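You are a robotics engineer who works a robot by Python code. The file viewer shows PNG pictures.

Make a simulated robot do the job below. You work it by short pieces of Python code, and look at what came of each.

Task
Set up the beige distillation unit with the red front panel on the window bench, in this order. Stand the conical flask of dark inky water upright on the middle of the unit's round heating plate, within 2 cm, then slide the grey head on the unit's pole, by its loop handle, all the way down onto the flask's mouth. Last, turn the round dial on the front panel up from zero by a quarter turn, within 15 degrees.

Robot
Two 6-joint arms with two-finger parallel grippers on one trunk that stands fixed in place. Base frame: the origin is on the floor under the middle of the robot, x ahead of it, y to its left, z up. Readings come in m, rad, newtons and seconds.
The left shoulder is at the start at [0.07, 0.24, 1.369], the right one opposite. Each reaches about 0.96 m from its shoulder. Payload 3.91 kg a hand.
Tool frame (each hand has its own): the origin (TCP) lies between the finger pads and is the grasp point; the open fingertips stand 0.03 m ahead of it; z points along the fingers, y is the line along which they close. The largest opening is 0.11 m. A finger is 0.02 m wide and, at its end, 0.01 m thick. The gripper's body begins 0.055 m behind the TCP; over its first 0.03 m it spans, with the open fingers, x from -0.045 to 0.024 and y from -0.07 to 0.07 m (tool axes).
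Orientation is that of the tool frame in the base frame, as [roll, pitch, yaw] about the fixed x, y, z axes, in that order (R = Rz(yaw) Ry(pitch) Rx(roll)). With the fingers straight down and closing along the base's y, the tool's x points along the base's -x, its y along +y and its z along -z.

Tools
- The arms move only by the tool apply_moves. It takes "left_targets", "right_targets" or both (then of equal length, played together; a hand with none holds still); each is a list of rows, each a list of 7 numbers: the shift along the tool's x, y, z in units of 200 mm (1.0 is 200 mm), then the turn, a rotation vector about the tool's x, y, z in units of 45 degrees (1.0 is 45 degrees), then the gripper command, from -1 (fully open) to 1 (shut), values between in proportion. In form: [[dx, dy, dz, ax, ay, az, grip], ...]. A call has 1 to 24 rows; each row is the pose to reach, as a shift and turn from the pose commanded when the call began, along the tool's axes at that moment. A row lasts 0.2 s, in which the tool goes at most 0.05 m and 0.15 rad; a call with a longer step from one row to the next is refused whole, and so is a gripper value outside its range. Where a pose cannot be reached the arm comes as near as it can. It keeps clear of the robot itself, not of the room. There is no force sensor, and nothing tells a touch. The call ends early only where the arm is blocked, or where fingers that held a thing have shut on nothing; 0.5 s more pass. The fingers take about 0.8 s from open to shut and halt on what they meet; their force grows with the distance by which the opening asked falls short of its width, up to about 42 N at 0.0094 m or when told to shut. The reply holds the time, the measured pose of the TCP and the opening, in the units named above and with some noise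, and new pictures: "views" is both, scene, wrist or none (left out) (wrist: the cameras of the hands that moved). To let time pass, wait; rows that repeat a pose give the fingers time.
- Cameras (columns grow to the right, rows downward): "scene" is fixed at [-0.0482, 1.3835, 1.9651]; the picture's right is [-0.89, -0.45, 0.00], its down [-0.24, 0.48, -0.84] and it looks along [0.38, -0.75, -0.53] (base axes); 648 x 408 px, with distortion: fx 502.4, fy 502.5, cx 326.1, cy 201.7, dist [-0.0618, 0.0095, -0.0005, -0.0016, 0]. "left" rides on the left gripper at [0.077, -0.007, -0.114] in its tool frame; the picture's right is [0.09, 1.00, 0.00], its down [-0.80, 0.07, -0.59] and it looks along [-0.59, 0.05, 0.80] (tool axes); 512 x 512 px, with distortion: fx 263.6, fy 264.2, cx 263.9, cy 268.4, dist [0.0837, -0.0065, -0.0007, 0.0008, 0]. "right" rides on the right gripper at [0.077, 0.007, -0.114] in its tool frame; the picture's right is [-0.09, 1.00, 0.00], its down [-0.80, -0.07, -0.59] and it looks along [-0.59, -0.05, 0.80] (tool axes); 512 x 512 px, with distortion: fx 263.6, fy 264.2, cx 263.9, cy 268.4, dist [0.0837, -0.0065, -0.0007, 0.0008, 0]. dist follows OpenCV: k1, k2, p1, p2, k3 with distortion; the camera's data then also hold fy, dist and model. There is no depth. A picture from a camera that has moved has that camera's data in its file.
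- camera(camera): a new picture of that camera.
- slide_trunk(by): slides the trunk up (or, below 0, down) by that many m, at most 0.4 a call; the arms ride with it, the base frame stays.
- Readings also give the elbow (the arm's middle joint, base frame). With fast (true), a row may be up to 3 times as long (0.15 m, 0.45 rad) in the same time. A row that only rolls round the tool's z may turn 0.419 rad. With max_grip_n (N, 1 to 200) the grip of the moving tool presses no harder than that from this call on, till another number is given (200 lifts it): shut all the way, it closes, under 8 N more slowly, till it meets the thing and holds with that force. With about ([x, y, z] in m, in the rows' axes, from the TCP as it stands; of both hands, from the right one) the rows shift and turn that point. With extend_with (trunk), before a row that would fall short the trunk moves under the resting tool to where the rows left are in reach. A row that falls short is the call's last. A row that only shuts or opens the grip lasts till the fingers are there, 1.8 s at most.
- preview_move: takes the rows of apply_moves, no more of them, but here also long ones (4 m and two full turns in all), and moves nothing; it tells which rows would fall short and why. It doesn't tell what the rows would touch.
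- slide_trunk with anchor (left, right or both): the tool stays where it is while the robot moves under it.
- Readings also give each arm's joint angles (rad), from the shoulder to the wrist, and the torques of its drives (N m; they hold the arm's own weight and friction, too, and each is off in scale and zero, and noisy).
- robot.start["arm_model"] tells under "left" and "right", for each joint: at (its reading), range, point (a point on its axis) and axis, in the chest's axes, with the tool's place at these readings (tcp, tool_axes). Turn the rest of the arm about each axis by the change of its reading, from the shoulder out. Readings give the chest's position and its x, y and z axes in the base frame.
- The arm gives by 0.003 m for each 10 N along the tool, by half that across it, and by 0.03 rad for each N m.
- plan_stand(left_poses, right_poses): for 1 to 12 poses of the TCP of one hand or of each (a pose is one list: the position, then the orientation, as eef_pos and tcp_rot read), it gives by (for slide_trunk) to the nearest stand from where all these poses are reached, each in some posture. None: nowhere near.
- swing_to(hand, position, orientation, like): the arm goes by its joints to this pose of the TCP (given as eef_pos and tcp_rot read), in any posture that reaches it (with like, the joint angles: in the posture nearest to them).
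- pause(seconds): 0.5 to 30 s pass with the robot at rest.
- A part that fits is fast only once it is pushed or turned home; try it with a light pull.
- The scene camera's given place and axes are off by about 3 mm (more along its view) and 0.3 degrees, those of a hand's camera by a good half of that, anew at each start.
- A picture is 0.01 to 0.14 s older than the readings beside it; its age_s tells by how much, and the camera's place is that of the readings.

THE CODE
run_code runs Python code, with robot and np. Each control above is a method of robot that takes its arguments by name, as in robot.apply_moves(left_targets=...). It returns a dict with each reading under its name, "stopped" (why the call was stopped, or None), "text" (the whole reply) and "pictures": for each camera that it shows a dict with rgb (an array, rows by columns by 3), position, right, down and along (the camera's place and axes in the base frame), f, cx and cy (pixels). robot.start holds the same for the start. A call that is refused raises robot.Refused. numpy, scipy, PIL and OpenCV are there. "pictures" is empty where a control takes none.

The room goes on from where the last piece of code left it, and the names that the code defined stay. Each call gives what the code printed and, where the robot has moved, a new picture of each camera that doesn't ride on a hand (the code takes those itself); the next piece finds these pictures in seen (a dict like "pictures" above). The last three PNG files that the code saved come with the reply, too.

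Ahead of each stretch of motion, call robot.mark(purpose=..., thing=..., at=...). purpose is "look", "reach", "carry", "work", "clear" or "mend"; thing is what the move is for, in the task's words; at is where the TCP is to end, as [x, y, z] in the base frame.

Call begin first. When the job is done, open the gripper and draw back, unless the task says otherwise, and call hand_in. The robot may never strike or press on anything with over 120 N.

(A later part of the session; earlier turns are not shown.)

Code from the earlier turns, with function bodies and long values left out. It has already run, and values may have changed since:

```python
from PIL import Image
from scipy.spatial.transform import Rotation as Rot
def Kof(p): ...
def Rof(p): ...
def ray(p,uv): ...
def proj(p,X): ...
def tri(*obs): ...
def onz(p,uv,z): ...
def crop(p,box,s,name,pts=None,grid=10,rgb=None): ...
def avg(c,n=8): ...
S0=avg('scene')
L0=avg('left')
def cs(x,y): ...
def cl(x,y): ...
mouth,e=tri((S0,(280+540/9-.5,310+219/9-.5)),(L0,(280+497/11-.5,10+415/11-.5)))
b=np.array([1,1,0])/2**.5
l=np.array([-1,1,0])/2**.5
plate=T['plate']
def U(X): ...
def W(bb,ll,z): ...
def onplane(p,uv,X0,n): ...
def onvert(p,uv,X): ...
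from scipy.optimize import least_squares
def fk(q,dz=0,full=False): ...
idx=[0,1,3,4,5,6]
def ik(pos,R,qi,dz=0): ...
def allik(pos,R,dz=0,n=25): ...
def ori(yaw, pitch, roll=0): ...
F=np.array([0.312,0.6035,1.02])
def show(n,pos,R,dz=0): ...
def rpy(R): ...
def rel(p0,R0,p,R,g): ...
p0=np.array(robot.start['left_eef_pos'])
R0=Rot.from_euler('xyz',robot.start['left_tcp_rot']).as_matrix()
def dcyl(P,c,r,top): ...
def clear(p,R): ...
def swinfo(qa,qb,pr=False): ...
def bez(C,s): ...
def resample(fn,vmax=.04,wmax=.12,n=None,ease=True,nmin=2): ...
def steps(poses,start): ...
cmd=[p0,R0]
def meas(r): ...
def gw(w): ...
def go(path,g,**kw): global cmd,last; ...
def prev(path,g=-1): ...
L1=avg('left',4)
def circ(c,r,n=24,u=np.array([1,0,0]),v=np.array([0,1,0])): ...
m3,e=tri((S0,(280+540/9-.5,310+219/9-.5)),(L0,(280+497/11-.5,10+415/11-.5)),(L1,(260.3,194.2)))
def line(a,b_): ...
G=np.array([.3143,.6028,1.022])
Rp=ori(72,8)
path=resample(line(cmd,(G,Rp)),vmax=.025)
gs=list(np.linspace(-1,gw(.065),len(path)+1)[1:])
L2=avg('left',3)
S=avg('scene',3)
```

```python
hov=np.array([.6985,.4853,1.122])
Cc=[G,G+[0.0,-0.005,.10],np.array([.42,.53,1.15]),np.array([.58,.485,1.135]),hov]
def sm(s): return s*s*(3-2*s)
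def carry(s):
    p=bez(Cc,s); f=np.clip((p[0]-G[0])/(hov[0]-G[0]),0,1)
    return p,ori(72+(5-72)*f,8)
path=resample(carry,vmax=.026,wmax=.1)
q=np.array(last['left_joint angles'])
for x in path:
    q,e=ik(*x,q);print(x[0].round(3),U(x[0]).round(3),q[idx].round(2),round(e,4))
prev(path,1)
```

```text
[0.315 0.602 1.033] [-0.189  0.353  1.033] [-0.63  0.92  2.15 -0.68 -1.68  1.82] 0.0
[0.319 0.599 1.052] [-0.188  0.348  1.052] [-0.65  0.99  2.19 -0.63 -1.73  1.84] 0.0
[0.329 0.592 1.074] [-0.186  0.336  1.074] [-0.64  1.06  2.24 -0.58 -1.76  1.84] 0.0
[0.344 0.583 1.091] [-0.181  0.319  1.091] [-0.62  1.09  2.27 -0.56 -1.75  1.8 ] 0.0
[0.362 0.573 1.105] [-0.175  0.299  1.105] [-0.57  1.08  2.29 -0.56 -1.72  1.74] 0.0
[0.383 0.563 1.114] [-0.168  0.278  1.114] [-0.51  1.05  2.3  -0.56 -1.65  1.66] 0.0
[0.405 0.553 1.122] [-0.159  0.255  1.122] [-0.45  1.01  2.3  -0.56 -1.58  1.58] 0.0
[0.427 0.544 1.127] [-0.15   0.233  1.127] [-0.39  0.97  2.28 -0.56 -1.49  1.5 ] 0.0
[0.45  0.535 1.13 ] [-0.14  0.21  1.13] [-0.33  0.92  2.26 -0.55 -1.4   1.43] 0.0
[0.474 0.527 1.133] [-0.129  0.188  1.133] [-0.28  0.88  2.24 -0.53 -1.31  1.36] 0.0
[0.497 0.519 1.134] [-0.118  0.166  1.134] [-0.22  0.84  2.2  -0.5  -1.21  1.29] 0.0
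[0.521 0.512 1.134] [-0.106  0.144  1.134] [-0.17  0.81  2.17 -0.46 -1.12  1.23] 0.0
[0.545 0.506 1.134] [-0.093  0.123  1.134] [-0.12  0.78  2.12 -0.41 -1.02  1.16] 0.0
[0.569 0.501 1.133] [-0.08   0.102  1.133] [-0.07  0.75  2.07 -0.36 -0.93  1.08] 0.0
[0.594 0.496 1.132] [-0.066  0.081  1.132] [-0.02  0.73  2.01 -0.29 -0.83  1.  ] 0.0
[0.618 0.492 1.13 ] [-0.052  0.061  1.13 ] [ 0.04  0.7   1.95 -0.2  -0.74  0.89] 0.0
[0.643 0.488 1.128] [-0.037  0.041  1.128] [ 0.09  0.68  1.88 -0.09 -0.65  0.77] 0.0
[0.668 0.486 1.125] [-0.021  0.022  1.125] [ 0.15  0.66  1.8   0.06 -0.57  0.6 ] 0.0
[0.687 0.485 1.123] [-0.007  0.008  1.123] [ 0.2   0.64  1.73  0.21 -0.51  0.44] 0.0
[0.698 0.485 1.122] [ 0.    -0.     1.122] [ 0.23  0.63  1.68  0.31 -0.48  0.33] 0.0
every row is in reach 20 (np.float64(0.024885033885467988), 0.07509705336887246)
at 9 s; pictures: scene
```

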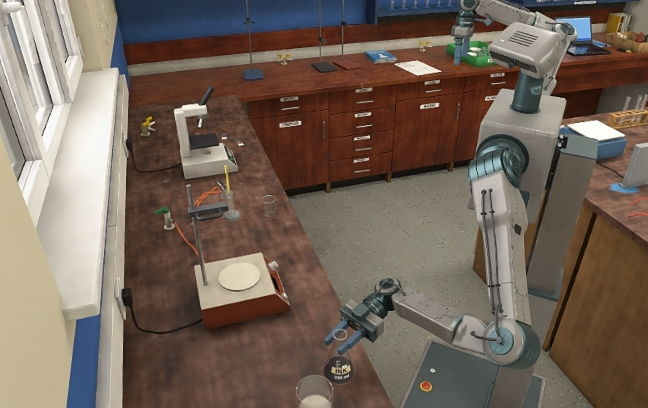

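```python
robot.mark(purpose='carry',thing='conical flask of dark inky water',at=[.6985,.4853,1.105])
r=go(path,1)
L3=avg('left',4);Image.fromarray(L3['rgb']).resize((1024,1024),Image.LANCZOS).save('a.png')
S3=avg('scene',4);crop(S3,(175,170,315,320),7,'b.png')
```

```text
time_s: 14.8
left_eef_pos: [0.6996, 0.486, 1.1224]
left_tcp_rot: [-3.126, 1.431, -3.039]
left_gripper_width: 0.0337
left_joint angles: [0.225, 0.635, 0.0, 1.693, 0.302, -0.489, 0.34]
left_joint torques: [14.29, 15.41, 1.91, 9.81, 0.03, 1.16, 0.69]
left_elbow: [0.163, 0.4841, 1.0523]
right_eef_pos: [0.352, -0.5295, 1.4395]
right_tcp_rot: [-3.141, -0.002, -3.141]
right_gripper_width: 0.1099
right_joint angles: [0.452, 1.943, 0.0, 1.906, 2.066, -1.881, 0.328]
right_joint torques: [7.2, 18.35, -2.04, -3.64, 0.12, -0.14, 0.01]
right_elbow: [0.0217, -0.6224, 1.5137]
left joints allow a turn about the tool's z of: [3.316, -2.618]
trunk travel left (down, up): [-0.864, 0.076]
chest position: [0.0039, 0.0004, 1.3678]
chest axes: [[1.0, 0.0, -0.0021], [0.0, 1.0, 0.0002], [0.0021, -0.0002, 1.0]]
stopped None err [0.0011 0.0007 0.0004] [-0.0022 -0.     -0.0001]
at 15 s; pictures: scene, a.png, b.png
```

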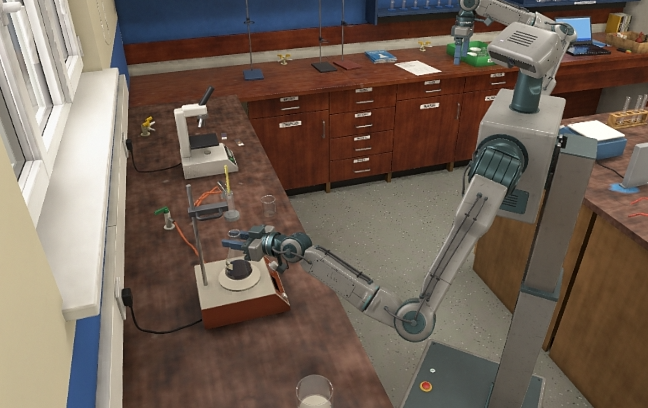

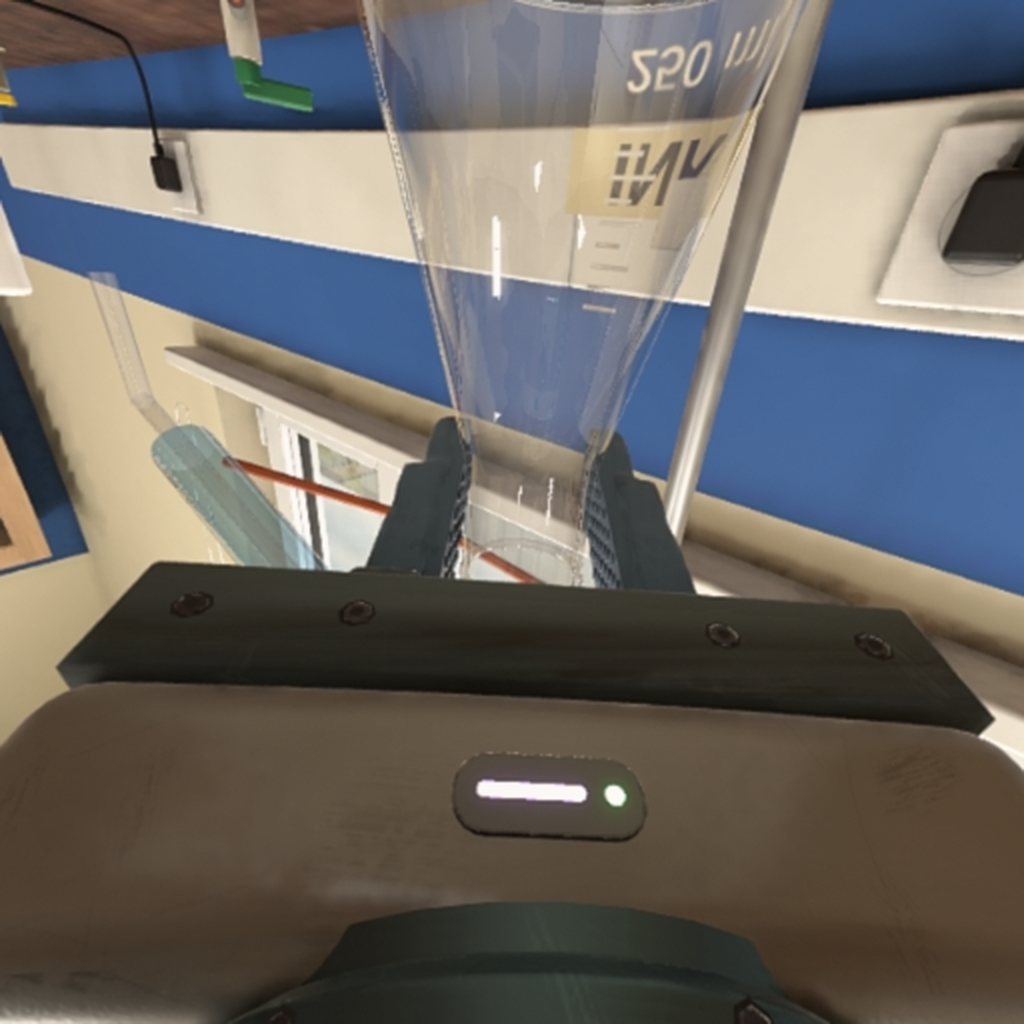

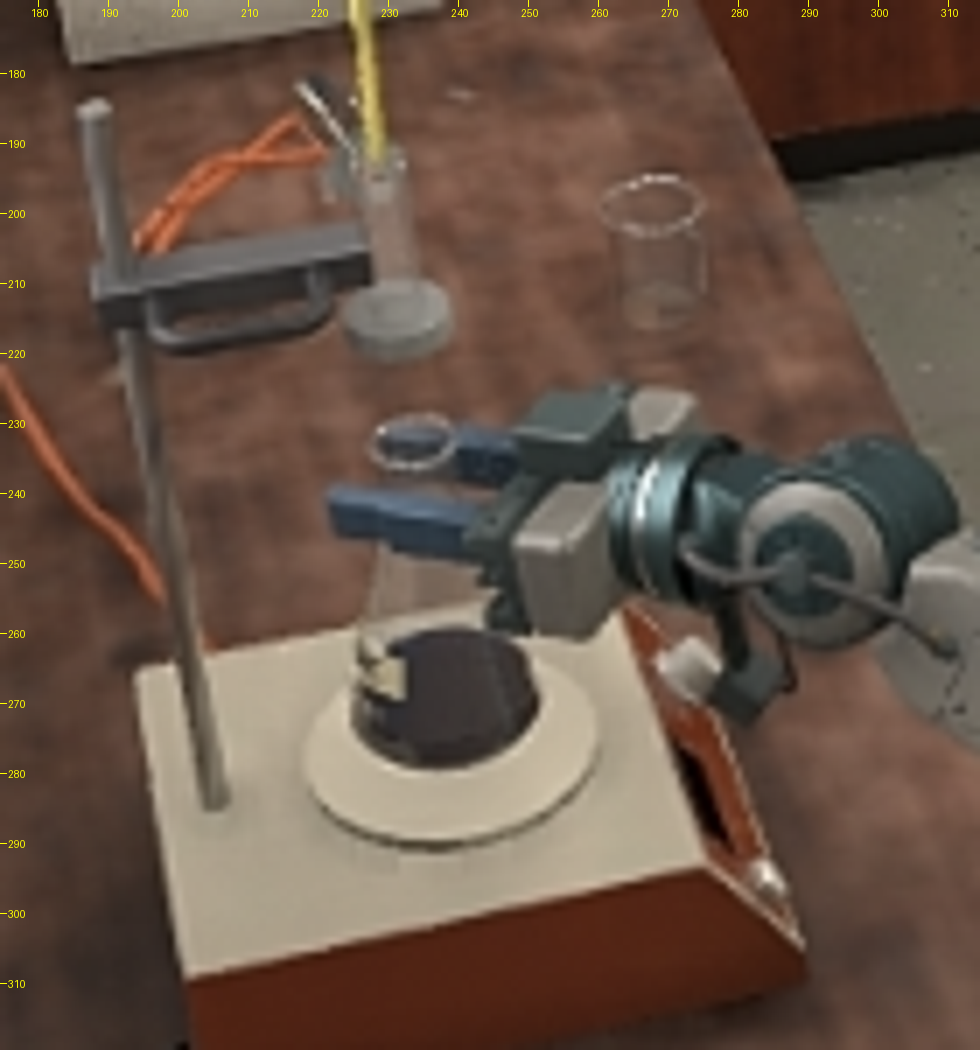

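```python
print('mouth',U(onz(S3,(175+414/7-.5,170+441/7-.5),1.141)))
pts=np.r_[circ(W(0,0,1.141),.017),circ(W(0,0,1.004),.04),circ(W(0,0,.984),.066,40)]
crop(S3,(205,220,275,300),12,'a.png',pts=proj(S3,pts))
crop(L3,(300,0,450,280),4,'b.png',pts=proj(L3,[W(.1003,0,z) for z in np.linspace(1,1.2,30)]),grid=20)
print('outlet',U(onplane(L3,(51,137),plate,b)),U(onplane(L3,(71,201),plate,b)))
```

```text
mouth [-0.0001 -0.0021  1.141 ]
outlet [-0.     -0.2583  1.0962] [ 0.     -0.2551  1.1539]
at 15 s; pictures: a.png, b.png
```

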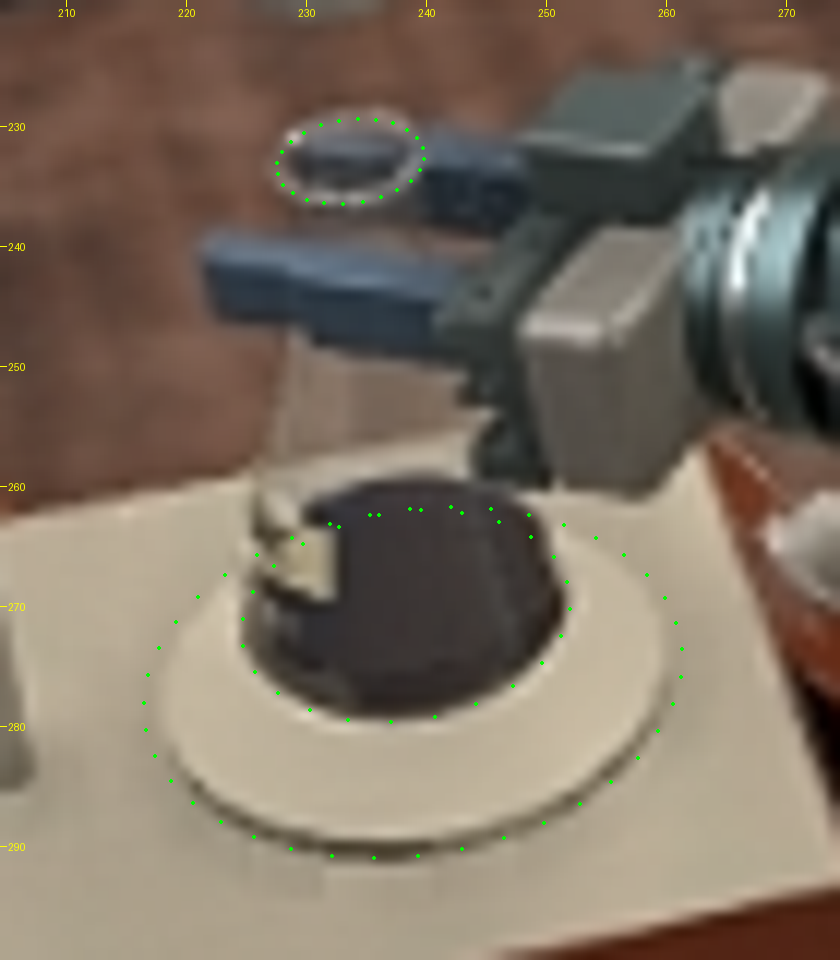

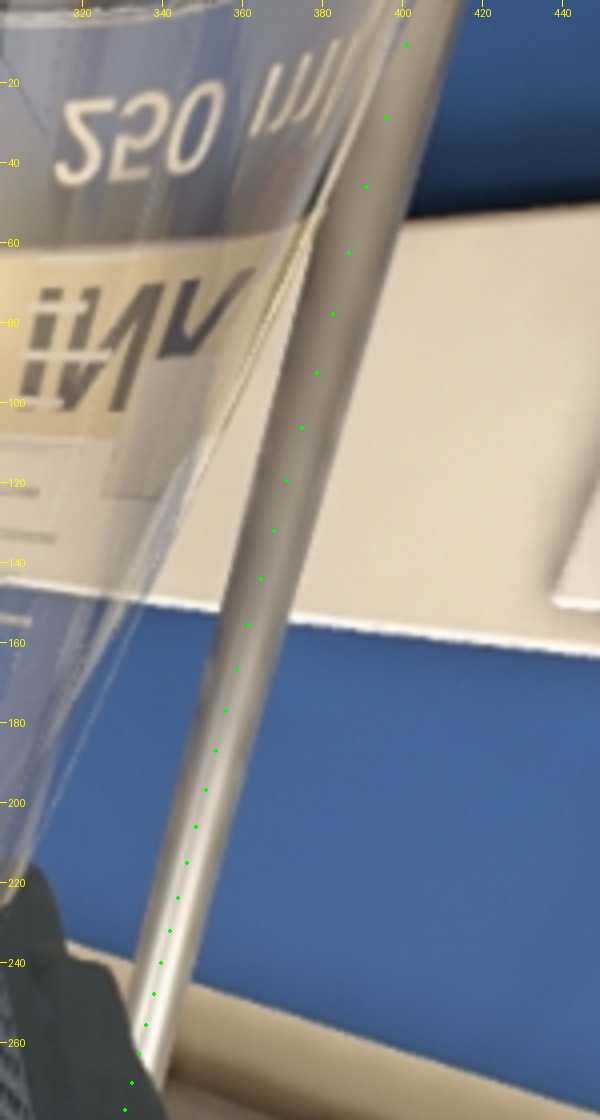

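```python
tq0=np.array(last['left_joint torques'])
Rpl=ori(5,8); put=np.array([.698,.4855,1.1045])
path=[(cmd[0]+(put-cmd[0])*s,Rpl) for s in (.3,.62,.85,1)]
r=go(path,1)
print(np.array(last['left_joint torques'])-tq0)
L4=avg('left',4);Image.fromarray(np.hstack([L3['rgb'][:320,150:420],L4['rgb'][:320,150:420]])).resize((1080,640),Image.LANCZOS).save('a.png')
S4=avg('scene',4);pts=np.r_[circ(W(0,0,1.124),.017),circ(W(0,0,.988),.04)]
crop(S4,(205,220,275,300),12,'b.png',pts=proj(S4,pts))
```

```text
time_s: 15.9
left_eef_pos: [0.6971, 0.4849, 1.1142]
left_tcp_rot: [3.135, 1.443, -3.061]
left_gripper_width: 0.0337
left_joint angles: [0.215, 0.623, 0.0, 1.674, 0.293, -0.449, 0.333]
left_joint torques: [3.5, 10.11, 1.9, 3.09, 0.63, -1.86, 0.61]
left_elbow: [0.1613, 0.4815, 1.0479]
right_eef_pos: [0.3512, -0.5318, 1.4382]
right_tcp_rot: [3.14, 0.0, -3.141]
right_gripper_width: 0.1099
right_joint angles: [0.45, 1.943, 0.0, 1.906, 2.065, -1.88, 0.328]
right_joint torques: [6.69, 18.29, -1.94, -3.91, 0.1, -0.02, -0.05]
right_elbow: [0.0217, -0.6224, 1.5137]
left joints allow a turn about the tool's z of: [3.316, -2.618]
trunk travel left (down, up): [-0.864, 0.076]
chest position: [0.0012, -0.0023, 1.3696]
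chest axes: [[1.0, 0.0, -0.0003], [0.0, 1.0, 0.0016], [0.0003, -0.0016, 1.0]]
stopped None err [-0.0009 -0.0006  0.0097] [ 0.0019 -0.0117 -0.0001]
[-10.79  -5.3   -0.01  -6.72   0.6   -3.02  -0.08]
at 16 s; pictures: scene, a.png, b.png
```

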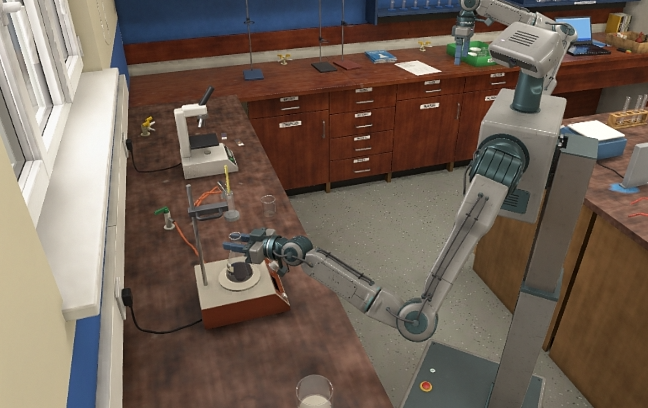

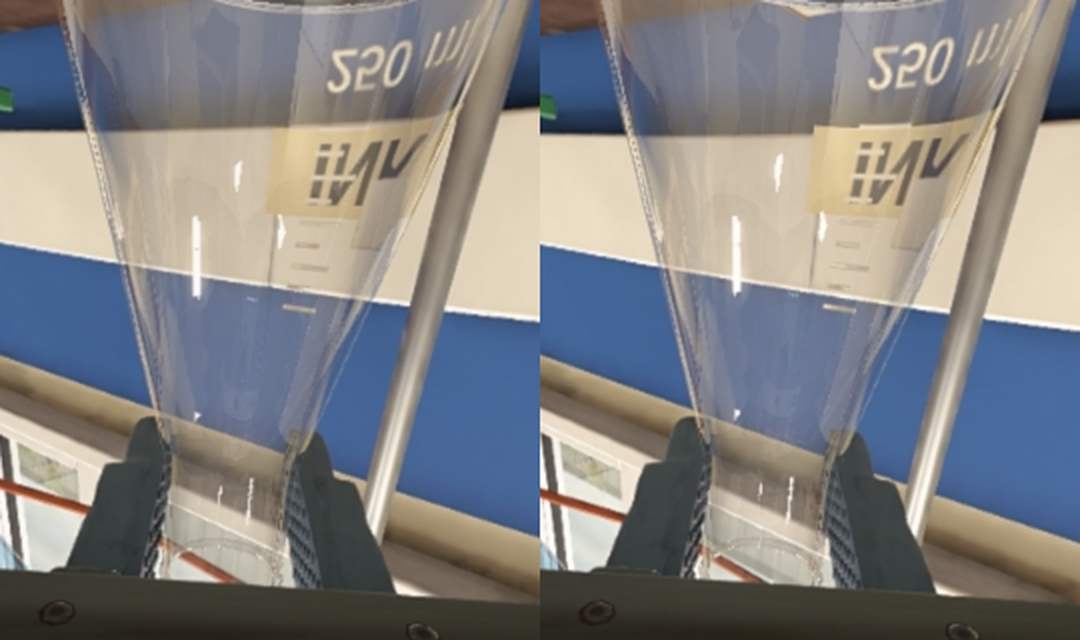

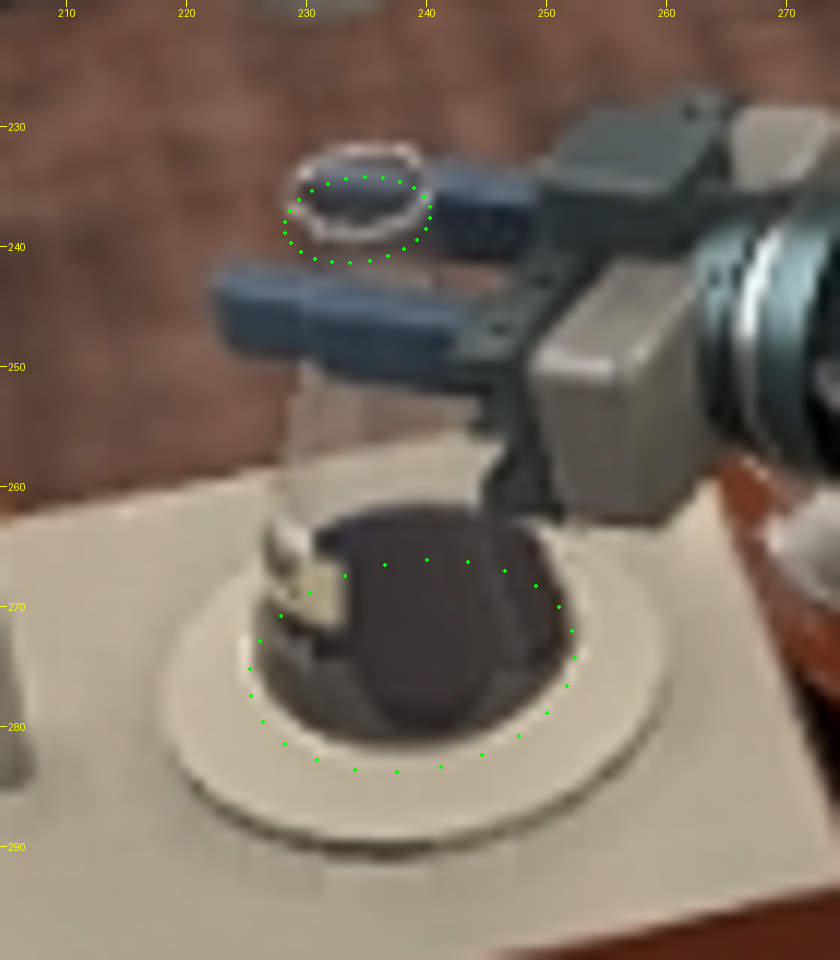

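```python
def jac(q):
    p,R=fk(q);J=[]
    for i in idx:
        d=np.zeros(7);d[i]=1e-5;p2,R2=fk(q+d);J.append(np.r_[p2-p,Rot.from_matrix(R2@R.T).as_rotvec()]/1e-5)
    return np.array(J).T
def rd(n=8):
    rs=[robot.camera(camera='scene') for _ in range(n)]
    return {k:np.mean([r[k] for r in rs],0) for k in rs[0] if k.startswith('left_')}
print(robot.camera(camera='scene')['text'])
q=np.array(last['left_joint angles']);J=jac(q);dt=(np.array(last['left_joint torques'])-tq0)[idx]
f=np.linalg.lstsq(J[:3].T,dt,rcond=None)[0];print('force by hand',f,'resid',dt-J[:3].T@f)
print(L3['position'],L4['position'])
# bench height from the filter flask's foot in the hand camera
print(onvert(L1,(371,49),np.array([.253,.8432,1.])),onvert(L2,(406,58),np.array([.253,.8432,1.])))
```

```text
taken
force by hand [  0.5007  -2.8331 -17.4235] resid [ 0.0137 -0.0142  0.0233 -0.0876 -0.0993 -0.079 ]
[0.5772 0.4683 1.0611] [0.5749 0.4686 1.0508]
[0.2558 0.8431 0.898 ] [0.2554 0.8434 0.8979]
at 16 s; pictures: none, as the robot has not moved
```

```python
def gpts(w):
    h=w/2
    return np.array([[x,s*y,z] for x in(-.011,.011) for s in(-1,1) for y in(h,h+.014) for z in(.03,.015,0,-.015,-.03,-.05)]+[[x,y,z] for x in(-.024,.024) for y in np.linspace(-.07,.07,7) for z in(-.055,-.08,-.11)]+[[-.045,y,z] for y in(-.02,.02) for z in(-.055,-.1)]+[[x,y,z] for x in (.06,.1) for y in(-.03,.02) for z in(-.095,-.14)]+[[x,y,-.19] for x in(-.05,.05) for y in(-.05,.05)])
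def dseg(P,a,c,r):
    d=c-a;t=np.clip((P-a)@d/(d@d),0,1);return (np.linalg.norm(P-a-t[:,None]*d,axis=1)-r).min()
def clr(p,R,w,drop=0):
    P=p+gpts(w)@R.T; Pu=np.array([U(x) for x in P])
    top=np.minimum(.985,.985+(Pu[:,0]+.085)*1.37)
    box=np.linalg.norm(np.c_[np.maximum(np.abs(Pu[:,0])-.126,0),np.maximum(np.abs(Pu[:,1])-.1,0),np.maximum(Pu[:,2]-np.maximum(top,.925),0)],axis=1).min()
    return dict(neck=dseg(P,W(0,0,1.0),W(0,0,1.13),.018),body=dseg(P,W(0,0,1.0),W(0,0,1.03),.043),cap=dseg(P,W(0,0,1.21-drop),W(0,0,1.35-drop),.026),pole=dseg(P,W(.1,0,1),W(.1,0,1.32),.007),
      handle=dseg(P,W(.03,.04,1.233-drop),W(.092,.04,1.233-drop),.006),cond=dseg(P,W(0,0,1.26-drop),W(0,-.26,1.14-drop),.02),out=dseg(P,W(0,-.26,1.09-drop),W(0,-.26,1.15-drop),.01),unit=box,bench=P[:,2].min()-.9)
def report(path,ws,drop=0):
    q=np.array(last['left_joint angles'])
    for x,w in zip(path,ws):
        q,e=ik(*x,q);c=clr(*x,w,drop);k=sorted(c,key=c.get)[:3]
        print(U(x[0]).round(3),q[idx].round(2),round(e,4),{a:round(float(c[a]),3) for a in k})
rest=np.array([.698,.4855,1.113])
Hpre=W(.06,.125,1.235);Rh=ori(-45,0,-90)
zb=Rpl[:,2]
Ch=[rest,rest-.11*zb,W(-.10,.15,1.17),W(-.01,.15,1.235),Hpre]
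def toh(s):
    f=np.clip((s-.15)/.85,0,1); f=.5*f+.5*sm(f)
    return bez(Ch,s),ori(5-50*f,8-8*f,-90*f)
pathH=resample(toh,vmax=.032,wmax=.135)
report(pathH,[.065]*len(pathH));prev(pathH)
```

```text
[-0.01   0.009  1.115] [ 0.18  0.65  1.72  0.27 -0.47  0.39] 0.0 {'neck': 0.014, 'body': 0.035, 'unit': 0.044}
[-0.027  0.026  1.12 ] [ 0.11  0.71  1.79  0.21 -0.48  0.52] 0.0 {'neck': 0.013, 'body': 0.038, 'cap': 0.063}
[-0.046  0.05   1.129] [ 0.01  0.82  1.87  0.14 -0.46  0.72] 0.0 {'neck': 0.026, 'body': 0.053, 'cap': 0.059}
[-0.058  0.072  1.14 ] [-0.1   0.98  1.92  0.06 -0.37  1.07] 0.0 {'neck': 0.049, 'cap': 0.06, 'body': 0.075}
[-0.063  0.088  1.149] [-0.2   1.14  1.93 -0.19 -0.27  1.57] 0.0 {'cap': 0.064, 'neck': 0.065, 'body': 0.089}
[-0.063  0.101  1.159] [-0.31  1.3   1.91 -0.76 -0.23  2.38] 0.0 {'cap': 0.067, 'neck': 0.078, 'cond': 0.099}
[-0.061  0.111  1.168] [-0.38  1.41  1.89 -1.18 -0.26  3.  ] 0.0063 {'cap': 0.071, 'neck': 0.087, 'cond': 0.095}
[-0.057  0.119  1.177] [-0.31  1.37  1.87 -1.09 -0.17  3.  ] 0.0238 {'cap': 0.074, 'neck': 0.092, 'cond': 0.093}
[-0.05   0.126  1.185] [-0.24  1.34  1.83 -0.98 -0.04  3.  ] 0.0376 {'cap': 0.077, 'cond': 0.09, 'handle': 0.091}
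[-0.042  0.131  1.194] [-0.47  1.57  1.7   0.94  0.48  1.35] 0.0107 {'cap': 0.079, 'handle': 0.086, 'cond': 0.088}
[-0.032  0.135  1.202] [-0.44  1.57  1.65  0.73  0.54  1.69] 0.0064 {'cap': 0.08, 'handle': 0.081, 'cond': 0.087}
[-0.021  0.137  1.21 ] [-0.5   1.66  1.59  0.76  0.66  1.84] 0.0 {'handle': 0.075, 'cap': 0.08, 'cond': 0.086}
[-0.007  0.138  1.217] [-0.67  1.82  1.5   0.93  0.87  1.91] 0.0 {'handle': 0.07, 'cap': 0.079, 'cond': 0.085}
[0.009 0.137 1.224] [-0.79  1.93  1.39  1.    1.05  2.05] 0.0 {'handle': 0.067, 'cap': 0.078, 'cond': 0.084}
[0.028 0.134 1.231] [-0.92  2.03  1.25  1.07  1.21  2.21] 0.0 {'handle': 0.064, 'cap': 0.077, 'cond': 0.084}
[0.047 0.129 1.234] [-1.04  2.12  1.12  1.15  1.35  2.35] 0.0 {'handle': 0.061, 'cap': 0.079, 'cond': 0.085}
[0.06  0.125 1.235] [-1.12  2.16  1.02  1.2   1.43  2.44] 0.0 {'handle': 0.057, 'cap': 0.081, 'cond': 0.087}
left hand would fall short: row 7, 8, 9, 10, 11, 12, 13, 14, 15, 16, 17 (row 7: joint 6 at its end (1 is at the shoulder); short by 0.005 m and 0.035 rad; another posture of the arm reaches the last pose; with extend_with the robot looks for a place from which the rows are in reach) 17 (np.float64(0.030844495959883998), 0.13027842149099808)
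at 16 s; pictures: scene
```

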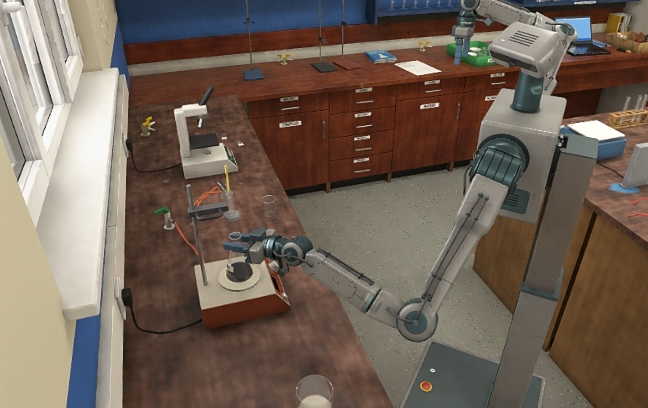

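```python
qn=np.array(last['left_joint angles'])
qa,_=ik(rest,Rpl,qn)
Hpre=W(.06,.11,1.235)
qh,e=ik(Hpre,Rh,[.65,.84,0,1.02,2.13,-1.21,.26]);print(qh,e)
qb,e=ik(rest-.10*zb,Rpl,qa);print(qb,e)
qm,e=ik(W(-.02,.14,1.21),ori(-20,4,-70),[.3,.9,0,1.5,1.3,-.8,.4]);print(qm,e)
Cq=[qa,qb,qm,qh]
pathH=resample(lambda s:fk(bez(Cq,s)),vmax=.03,wmax=.13)
report(pathH,[.065]*len(pathH));prev(pathH)
```

```text
[ 0.5605  0.9517  0.      1.0216  2.2821 -1.2407  0.2098] 7.960710876288213e-11
[-0.089   0.8767  0.      1.9713 -0.0335 -0.4999  0.9166] 4.582897854480786e-13
[-0.1204  1.3335  0.      1.6193  2.8623 -0.3393 -0.3474] 0.029401368123437334
[-0.007  0.012  1.113] [ 0.18  0.66  1.71  0.28 -0.47  0.39] 0.0 {'neck': 0.01, 'body': 0.032, 'unit': 0.043}
[-0.019  0.032  1.109] [ 0.11  0.73  1.76  0.33 -0.47  0.47] 0.0 {'neck': 0.003, 'body': 0.025, 'unit': 0.055}
[-0.03   0.048  1.1  ] [ 0.05  0.82  1.78  0.51 -0.47  0.48] 0.0 {'neck': 0.01, 'body': 0.024, 'cap': 0.08}
[-0.034  0.058  1.094] [ 0.03  0.88  1.78  0.71 -0.48  0.45] 0.0 {'neck': 0.018, 'body': 0.026, 'unit': 0.078}
[-0.035  0.066  1.091] [ 0.01  0.94  1.76  0.93 -0.49  0.4 ] 0.0 {'neck': 0.023, 'body': 0.029, 'unit': 0.069}
[-0.034  0.074  1.091] [ 0.01  0.98  1.73  1.15 -0.5   0.35] 0.0 {'neck': 0.026, 'body': 0.033, 'unit': 0.065}
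[-0.029  0.08   1.097] [ 0.02  1.02  1.69  1.36 -0.53  0.29] 0.0 {'neck': 0.027, 'body': 0.038, 'unit': 0.066}
[-0.021  0.087  1.107] [ 0.04  1.05  1.64  1.58 -0.56  0.23] 0.0 {'neck': 0.027, 'body': 0.044, 'cap': 0.064}
[-0.011  0.093  1.122] [ 0.06  1.08  1.58  1.78 -0.6   0.17] 0.0 {'neck': 0.033, 'cap': 0.049, 'body': 0.053}
[0.001 0.099 1.141] [ 0.1   1.09  1.52  1.96 -0.65  0.12] 0.0 {'cap': 0.039, 'neck': 0.045, 'handle': 0.06}
[0.015 0.106 1.164] [ 0.15  1.1   1.45  2.12 -0.72  0.09] 0.0 {'handle': 0.036, 'cap': 0.037, 'neck': 0.065}
[0.03  0.113 1.188] [ 0.22  1.09  1.36  2.25 -0.8   0.07] 0.0 {'handle': 0.03, 'cap': 0.047, 'cond': 0.062}
[0.044 0.12  1.211] [ 0.3   1.07  1.27  2.33 -0.91  0.07] 0.0 {'handle': 0.039, 'cap': 0.062, 'cond': 0.068}
[0.055 0.122 1.229] [ 0.41  1.03  1.16  2.36 -1.04  0.11] 0.0 {'handle': 0.05, 'cap': 0.073, 'cond': 0.08}
[0.059 0.116 1.235] [ 0.51  0.98  1.07  2.32 -1.17  0.17] 0.0 {'handle': 0.049, 'cap': 0.072, 'cond': 0.079}
[0.06  0.11  1.235] [ 0.56  0.95  1.02  2.28 -1.24  0.21] 0.0 {'handle': 0.044, 'cap': 0.068, 'cond': 0.074}
every row is in reach 16 (np.float64(0.029241470632441296), 0.12988878638925716)
at 16 s; pictures: scene
```

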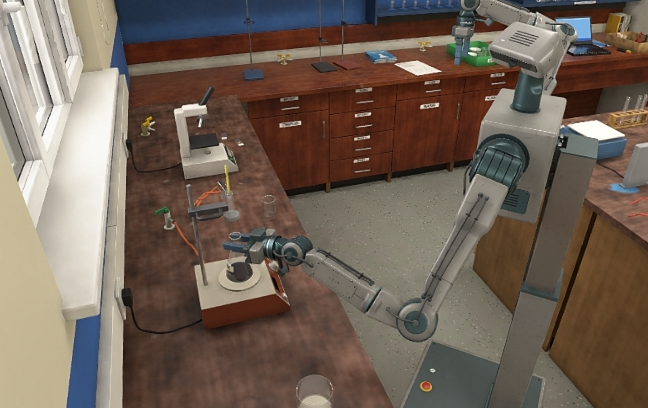

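```python
Ch=[rest,rest-.115*zb,W(-.075,.125,1.17),W(.0,.135,1.235),Hpre]
def toh(s):
    f=np.clip((s-.15)/.85,0,1); g=np.clip((s-.3)/.7,0,1)**1.6
    return bez(Ch,s),ori(5-50*g,8-8*g,-90*(.6*f+.4*sm(f)))
pathH=resample(toh,vmax=.032,wmax=.135)
report(pathH,[.07]*len(pathH));prev(pathH)
```

```text
[-0.011  0.009  1.115] [ 0.18  0.65  1.72  0.27 -0.47  0.39] 0.0 {'neck': 0.017, 'body': 0.036, 'unit': 0.044}
[-0.028  0.027  1.121] [ 0.11  0.72  1.8   0.21 -0.48  0.52] 0.0 {'neck': 0.015, 'body': 0.04, 'cap': 0.063}
[-0.046  0.051  1.131] [ 0.01  0.82  1.88  0.11 -0.48  0.77] 0.0 {'neck': 0.027, 'body': 0.056, 'cap': 0.058}
[-0.054  0.07   1.142] [-0.06  0.93  1.94  0.03 -0.48  1.1 ] 0.0 {'neck': 0.043, 'cap': 0.053, 'body': 0.077}
[-0.056  0.085  1.153] [-0.12  1.04  1.96 -0.05 -0.46  1.42] 0.0 {'cap': 0.049, 'neck': 0.053, 'cond': 0.088}
[-0.053  0.095  1.164] [-0.18  1.16  1.95 -0.16 -0.4   1.76] 0.0 {'cap': 0.047, 'neck': 0.064, 'cond': 0.079}
[-0.048  0.104  1.174] [-0.25  1.28  1.93 -0.36 -0.33  2.2 ] 0.0 {'cap': 0.048, 'cond': 0.071, 'neck': 0.074}
[-0.041  0.11   1.183] [-0.32  1.41  1.9  -0.73 -0.29  2.8 ] 0.0 {'cap': 0.051, 'cond': 0.066, 'handle': 0.069}
[-0.032  0.115  1.193] [-0.27  1.39  1.85 -0.82 -0.19  3.  ] 0.0074 {'cap': 0.052, 'handle': 0.062, 'cond': 0.064}
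[-0.022  0.119  1.202] [-0.19  1.35  1.79 -0.73 -0.04  3.  ] 0.0151 {'cap': 0.053, 'handle': 0.056, 'cond': 0.063}
[-0.01   0.121  1.21 ] [-0.29  1.47  1.71  0.83  0.23  1.66] 0.0 {'handle': 0.052, 'cap': 0.053, 'cond': 0.061}
[0.002 0.122 1.217] [-0.59  1.79  1.63  1.21  0.6   1.63] 0.0 {'handle': 0.051, 'cap': 0.055, 'cond': 0.061}
[0.015 0.121 1.224] [-0.7   1.9   1.52  1.17  0.78  1.86] 0.0 {'handle': 0.048, 'cap': 0.057, 'cond': 0.063}
[0.028 0.119 1.229] [-0.82  1.99  1.4   1.16  0.97  2.06] 0.0 {'handle': 0.048, 'cap': 0.059, 'cond': 0.067}
[0.042 0.116 1.233] [-0.94  2.08  1.25  1.17  1.17  2.23] 0.0 {'handle': 0.049, 'cap': 0.063, 'cond': 0.07}
[0.054 0.112 1.235] [-1.06  2.15  1.11  1.2   1.33  2.36] 0.0 {'handle': 0.048, 'cap': 0.066, 'cond': 0.073}
[0.06  0.11  1.235] [-1.13  2.19  1.02  1.23  1.42  2.43] 0.0 {'handle': 0.046, 'cap': 0.068, 'cond': 0.074}
left hand would fall short: row 9, 10, 11, 12, 13, 14, 15, 16, 17 (row 9: joint 6 at its end (1 is at the shoulder); short by 0.011 m and 0.105 rad; another posture of the arm reaches the last pose; with extend_with the robot looks for a place from which the rows are in reach) 17 (np.float64(0.031626916143943244), 0.13404346900962316)
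at 16 s; pictures: scene
```

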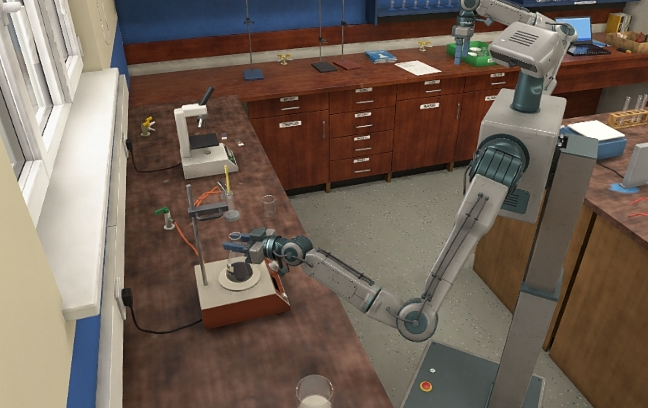

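```python
from scipy.optimize import minimize
def clr(p,R,w,drop=0):
    P=p+gpts(w)@R.T; d=P-plate; Pu=np.c_[d@b,d@l,P[:,2]]
    top=np.minimum(.985,.985+(Pu[:,0]+.085)*1.37)
    box=np.linalg.norm(np.c_[np.maximum(np.abs(Pu[:,0])-.126,0),np.maximum(np.abs(Pu[:,1])-.1,0),np.maximum(Pu[:,2]-np.maximum(top,.925),0)],axis=1).min()
    return dict(neck=dseg(P,W(0,0,1.0),W(0,0,1.13),.018),body=dseg(P,W(0,0,1.0),W(0,0,1.03),.043),cap=dseg(P,W(0,0,1.21-drop),W(0,0,1.35-drop),.026),pole=dseg(P,W(.1,0,1),W(.1,0,1.32),.007),
      handle=dseg(P,W(.03,.04,1.233-drop),W(.092,.04,1.233-drop),.006),cond=dseg(P,W(0,0,1.26-drop),W(0,-.26,1.14-drop),.02),out=dseg(P,W(0,-.26,1.09-drop),W(0,-.26,1.15-drop),.01),unit=box,bench=P[:,2].min()-.9)
qb,_=ik(rest-.075*zb,Rpl,qa)
SS=np.linspace(0,1,21)
def mk(x):
    a=np.zeros(7);c=np.zeros(7);a[idx]=x[:6];c[idx]=x[6:];return [qa,qb,a,c,qh]
def resid(x):
    Q=np.array([bez(mk(x),s) for s in SS]);X=[fk(q) for q in Q]
    P=np.array([a[0] for a in X])
    dr=np.array([Rot.from_matrix(b_[1]@a[1].T).as_rotvec() for a,b_ in zip(X[:-1],X[1:])])
    pen=[max(0,min(.04,.014+max(0,s-.15)*.12)-min(clr(*a,.07).values())) for s,a in zip(SS,X)]
    return np.r_[np.diff(P,axis=0).ravel(),2*np.diff(P,2,axis=0).ravel(),.12*dr.ravel(),.04*np.diff(Q,axis=0).ravel(),8*np.array(pen)]
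x0=np.r_[(qb+.3*(qh-qb))[idx],(qb+.7*(qh-qb))[idx]]
sol=least_squares(resid,x0,max_nfev=25)
Cq=mk(sol.x)
pathH=resample(lambda s:fk(bez(Cq,s)),vmax=.03,wmax=.135)
report(pathH,[.07]*len(pathH));prev(pathH)
```

```text
[-0.008  0.01   1.116] [ 0.19  0.66  1.71  0.28 -0.48  0.38] 0.0 {'neck': 0.014, 'body': 0.037, 'unit': 0.046}
[-0.021  0.022  1.131] [ 0.15  0.73  1.79  0.32 -0.54  0.42] 0.0 {'neck': 0.014, 'body': 0.047, 'cap': 0.053}
[-0.034  0.032  1.15 ] [ 0.14  0.83  1.86  0.48 -0.67  0.39] 0.0 {'neck': 0.023, 'cap': 0.043, 'body': 0.066}
[-0.04  0.04  1.16] [ 0.17  0.9   1.88  0.65 -0.8   0.33] 0.0 {'neck': 0.03, 'cap': 0.041, 'handle': 0.07}
[-0.042  0.048  1.164] [ 0.21  0.95  1.87  0.81 -0.92  0.27] 0.0 {'neck': 0.038, 'cap': 0.042, 'handle': 0.071}
[-0.041  0.057  1.168] [ 0.25  0.98  1.84  0.96 -1.04  0.22] 0.0 {'neck': 0.041, 'cap': 0.043, 'cond': 0.07}
[-0.039  0.067  1.173] [ 0.3   1.01  1.78  1.11 -1.15  0.17] 0.0 {'cap': 0.043, 'neck': 0.046, 'cond': 0.068}
[-0.035  0.078  1.179] [ 0.36  1.02  1.71  1.25 -1.25  0.13] 0.0 {'cap': 0.042, 'neck': 0.054, 'cond': 0.068}
[-0.03   0.087  1.188] [ 0.42  1.03  1.62  1.38 -1.35  0.09] 0.0 {'cap': 0.04, 'neck': 0.063, 'handle': 0.073}
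[-0.025  0.096  1.197] [ 0.47  1.03  1.53  1.49 -1.42  0.07] 0.0 {'cap': 0.04, 'cond': 0.066, 'handle': 0.072}
[-0.018  0.102  1.207] [ 0.52  1.02  1.44  1.6  -1.49  0.06] 0.0 {'cap': 0.04, 'cond': 0.058, 'handle': 0.064}
[-0.01   0.107  1.215] [ 0.56  1.01  1.34  1.69 -1.53  0.05] 0.0 {'cap': 0.04, 'cond': 0.051, 'handle': 0.055}
[-0.002  0.111  1.223] [ 0.6   1.    1.25  1.78 -1.57  0.05] 0.0 {'cap': 0.041, 'cond': 0.048, 'handle': 0.048}
[0.007 0.113 1.228] [ 0.63  0.98  1.16  1.87 -1.58  0.06] 0.0 {'cap': 0.042, 'handle': 0.043, 'cond': 0.048}
[0.017 0.114 1.232] [ 0.66  0.97  1.08  1.94 -1.58  0.08] 0.0 {'handle': 0.04, 'cap': 0.044, 'cond': 0.051}
[0.028 0.114 1.233] [ 0.67  0.95  1.02  2.02 -1.55  0.1 ] 0.0 {'handle': 0.04, 'cap': 0.049, 'cond': 0.057}
[0.039 0.113 1.233] [ 0.66  0.94  0.98  2.1  -1.5   0.13] 0.0 {'handle': 0.042, 'cap': 0.055, 'cond': 0.062}
[0.05  0.112 1.233] [ 0.63  0.94  0.97  2.18 -1.41  0.16] 0.0 {'handle': 0.044, 'cap': 0.06, 'cond': 0.068}
[0.058 0.111 1.234] [ 0.59  0.94  0.99  2.24 -1.31  0.19] 0.0 {'handle': 0.047, 'cap': 0.065, 'cond': 0.072}
[0.06  0.11  1.235] [ 0.56  0.95  1.02  2.28 -1.24  0.21] 0.0 {'handle': 0.046, 'cap': 0.068, 'cond': 0.074}
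every row is in reach 20 (np.float64(0.02598612363950063), 0.129785353217516)
at 16 s; pictures: scene
```

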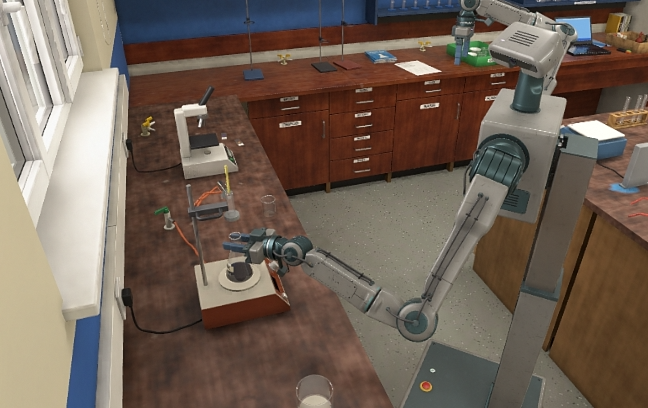

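```python
robot.mark(purpose='clear',thing='conical flask of dark inky water',at=rest.tolist())
r=go([(rest,Rpl)]*2,[1,gw(.072)])
assert r['left_gripper_width']>.065 and not r['stopped']
robot.mark(purpose='reach',thing='loop handle of the grey head',at=W(.06,.055,1.233).tolist())
gs=[gw(.072)]*4+list(np.linspace(gw(.072),gw(.055),len(pathH)-4))
r=go(pathH,gs)
L5=avg('left',4);Image.fromarray(L5['rgb']).resize((1024,1024),Image.LANCZOS).save('a.png')
S5=avg('scene',4);crop(S5,(165,160,305,320),7,'b.png')
```

```text
time_s: 16.9
left_eef_pos: [0.6967, 0.4859, 1.1145]
left_tcp_rot: [-3.122, 1.43, -3.036]
left_gripper_width: 0.0724
left_joint angles: [0.211, 0.632, 0.0, 1.686, 0.297, -0.468, 0.342]
left_joint torques: [13.01, 14.96, 1.84, 9.1, 0.11, 0.8, 0.66]
left_elbow: [0.159, 0.4803, 1.0486]
right_eef_pos: [0.3525, -0.5294, 1.439]
right_tcp_rot: [-3.141, -0.002, -3.141]
right_gripper_width: 0.1099
right_joint angles: [0.452, 1.944, 0.0, 1.906, 2.066, -1.881, 0.326]
right_joint torques: [6.77, 17.66, -1.95, -3.79, 0.11, 0.0, -0.02]
right_elbow: [0.0217, -0.6224, 1.5137]
left joints allow a turn about the tool's z of: [3.316, -2.618]
trunk travel left (down, up): [-0.864, 0.076]
chest position: [0.0021, -0.0006, 1.3679]
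chest axes: [[1.0, 0.0, -0.0018], [0.0, 1.0, 0.0005], [0.0018, -0.0005, 1.0]]
stopped None err [-0.0013  0.0004  0.0015] [-0.0028  0.0009 -0.0011]
time_s: 22.1
left_eef_pos: [0.6624, 0.6065, 1.2351]
left_tcp_rot: [-1.57, -0.001, -2.357]
left_gripper_width: 0.0546
left_joint angles: [0.548, 0.962, 0.0, 1.035, 2.299, -1.236, 0.211]
left_joint torques: [14.75, 19.6, 1.82, 7.25, 1.05, 0.08, 0.73]
left_elbow: [0.2086, 0.5755, 1.1792]
right_eef_pos: [0.3537, -0.5294, 1.4408]
right_tcp_rot: [-3.141, -0.002, -3.141]
right_gripper_width: 0.1099
right_joint angles: [0.454, 1.943, 0.0, 1.906, 2.066, -1.881, 0.328]
right_joint torques: [7.22, 17.52, -2.12, -3.92, 0.07, -0.14, 0.04]
right_elbow: [0.0217, -0.6224, 1.5137]
left joints allow a turn about the tool's z of: [3.142, -2.793]
trunk travel left (down, up): [-0.864, 0.076]
chest position: [0.0022, 0.001, 1.3683]
chest axes: [[1.0, 0.0, -0.002], [0.0, 1.0, -0.0002], [0.002, 0.0002, 1.0]]
stopped None err [-0.0002  0.0009  0.0001] [-0.0013  0.0001 -0.0008]
at 22 s; pictures: scene, a.png, b.png
```

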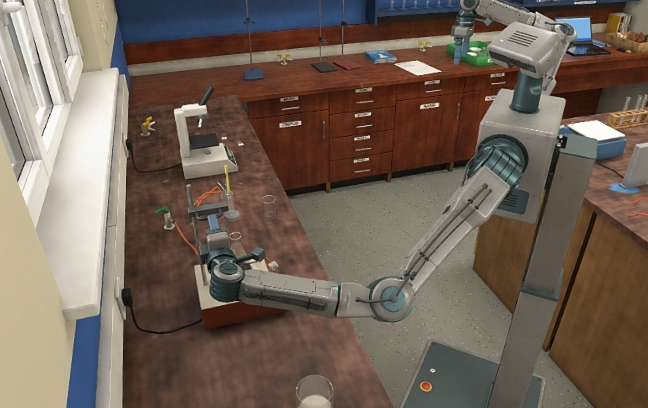

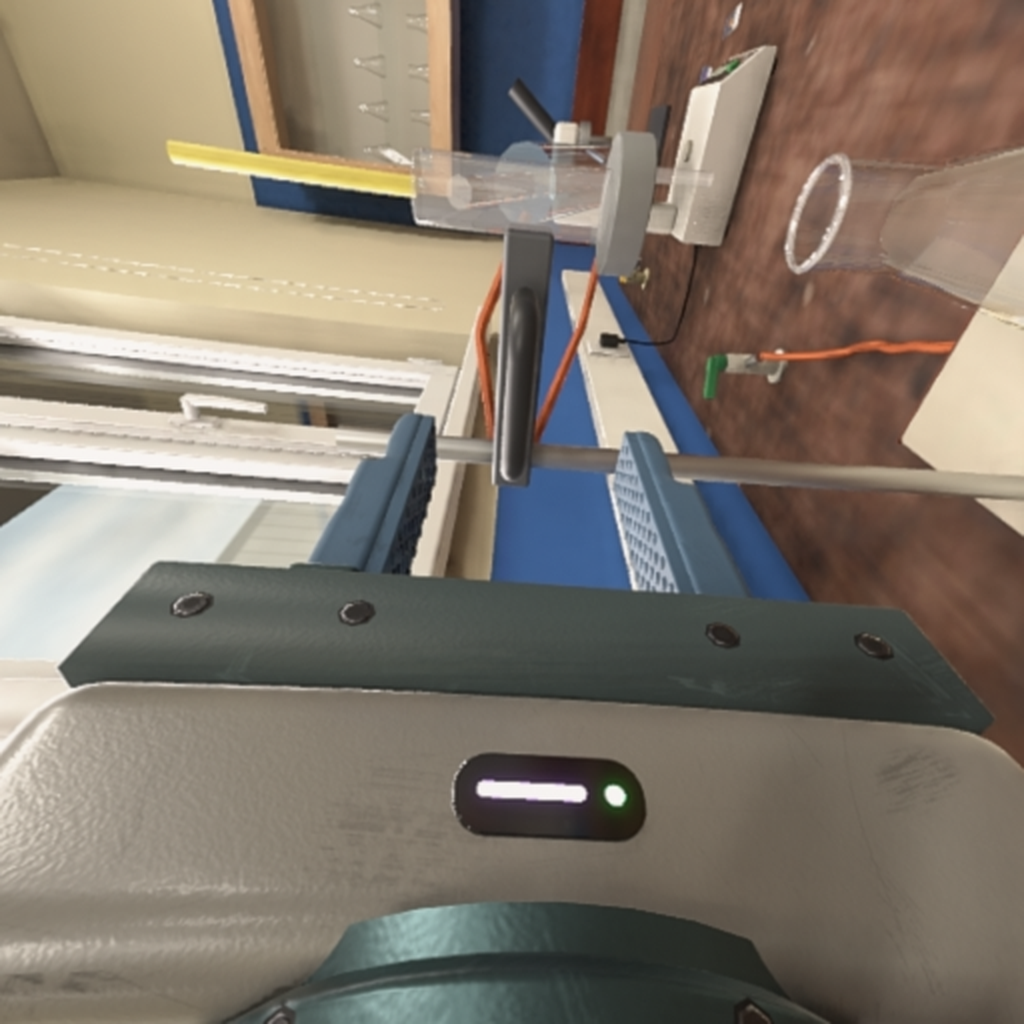

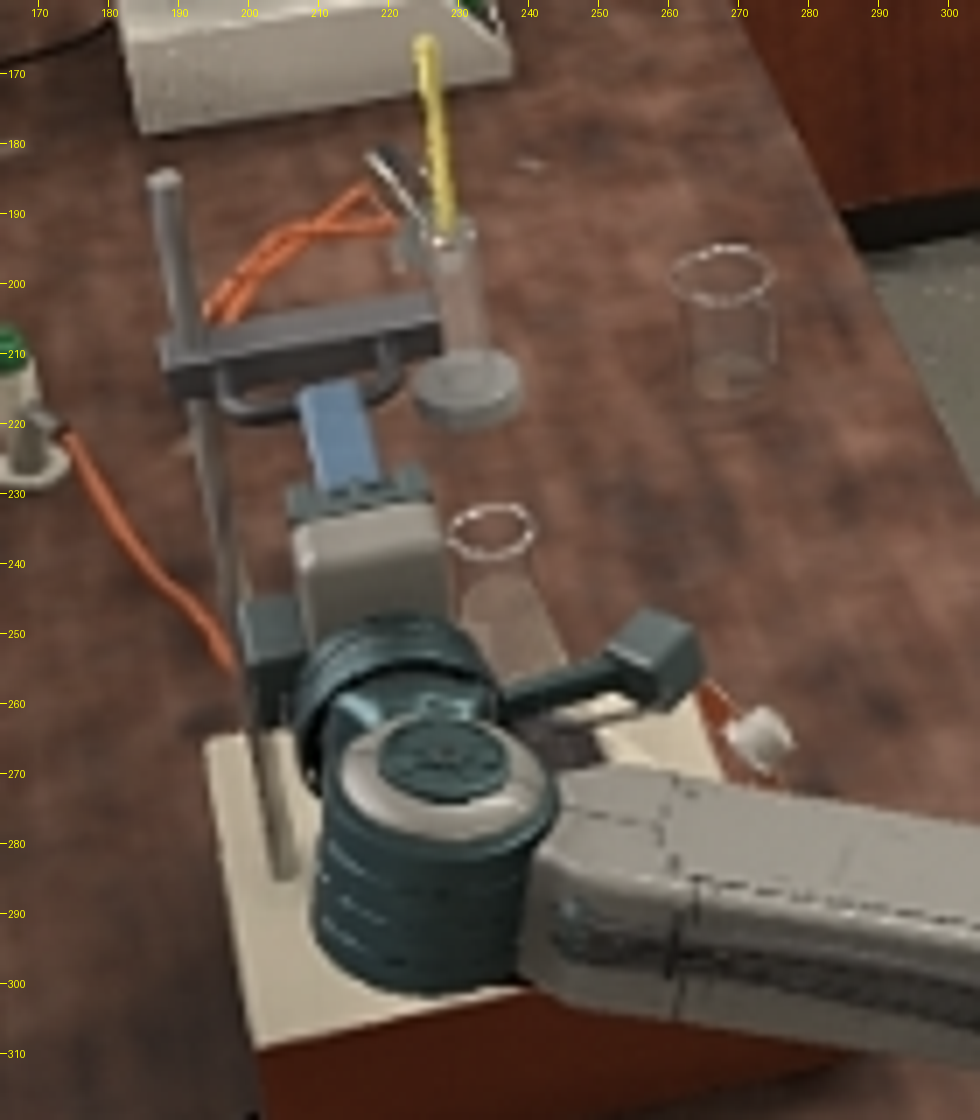

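```python
def h2(x,y): return (x/2-.25,y/2-.25)
for uv in [(523,310),(518,385),(512,465)]: print('bar',U(onplane(L5,h2(*uv),W(0,.045,0),l)))
zbar=onplane(L5,h2(518,385),W(0,.045,0),l)[2]
def c14(x,y): return (180+x/14-.5,160+y/14-.5)
print([U(onz(S0,c14(*q),zbar)) for q in [(300,834),(420,818),(530,797),(240,745),(567,685)]])
mo,e=tri((S5,(165+491/7-.5,160+531/7-.5)),(L5,h2(818,213)));print('mouth',U(mo),e, U(onplane(L5,h2(818,213),plate,l)))
print('therm top',U(tri((S0,c14(637,82)),(L5,h2(171,152)))[0]))
pts=np.r_[circ(W(0,0,1.131),.017),circ(W(0,0,1.195),.023),circ(W(0,0,1.207),.023)]
crop(L5,(280,50,450,160),6,'a.png',pts=proj(L5,pts))
```

```text
bar [0.0274 0.045  1.2388]
bar [0.0518 0.045  1.2386]
bar [0.0834 0.045  1.2385]
[array([0.0833, 0.051 , 1.2386]), array([0.0616, 0.0526, 1.2386]), array([0.0413, 0.0519, 1.2386]), array([0.0908, 0.0175, 1.2386]), array([0.0294, 0.0159, 1.2386])]
mouth [-0.0012  0.012   1.1413] [0.0007, 0.0007] [-0.001   0.      1.1363]
therm top [0.0021 0.004  1.3572]
at 22 s; pictures: a.png
```

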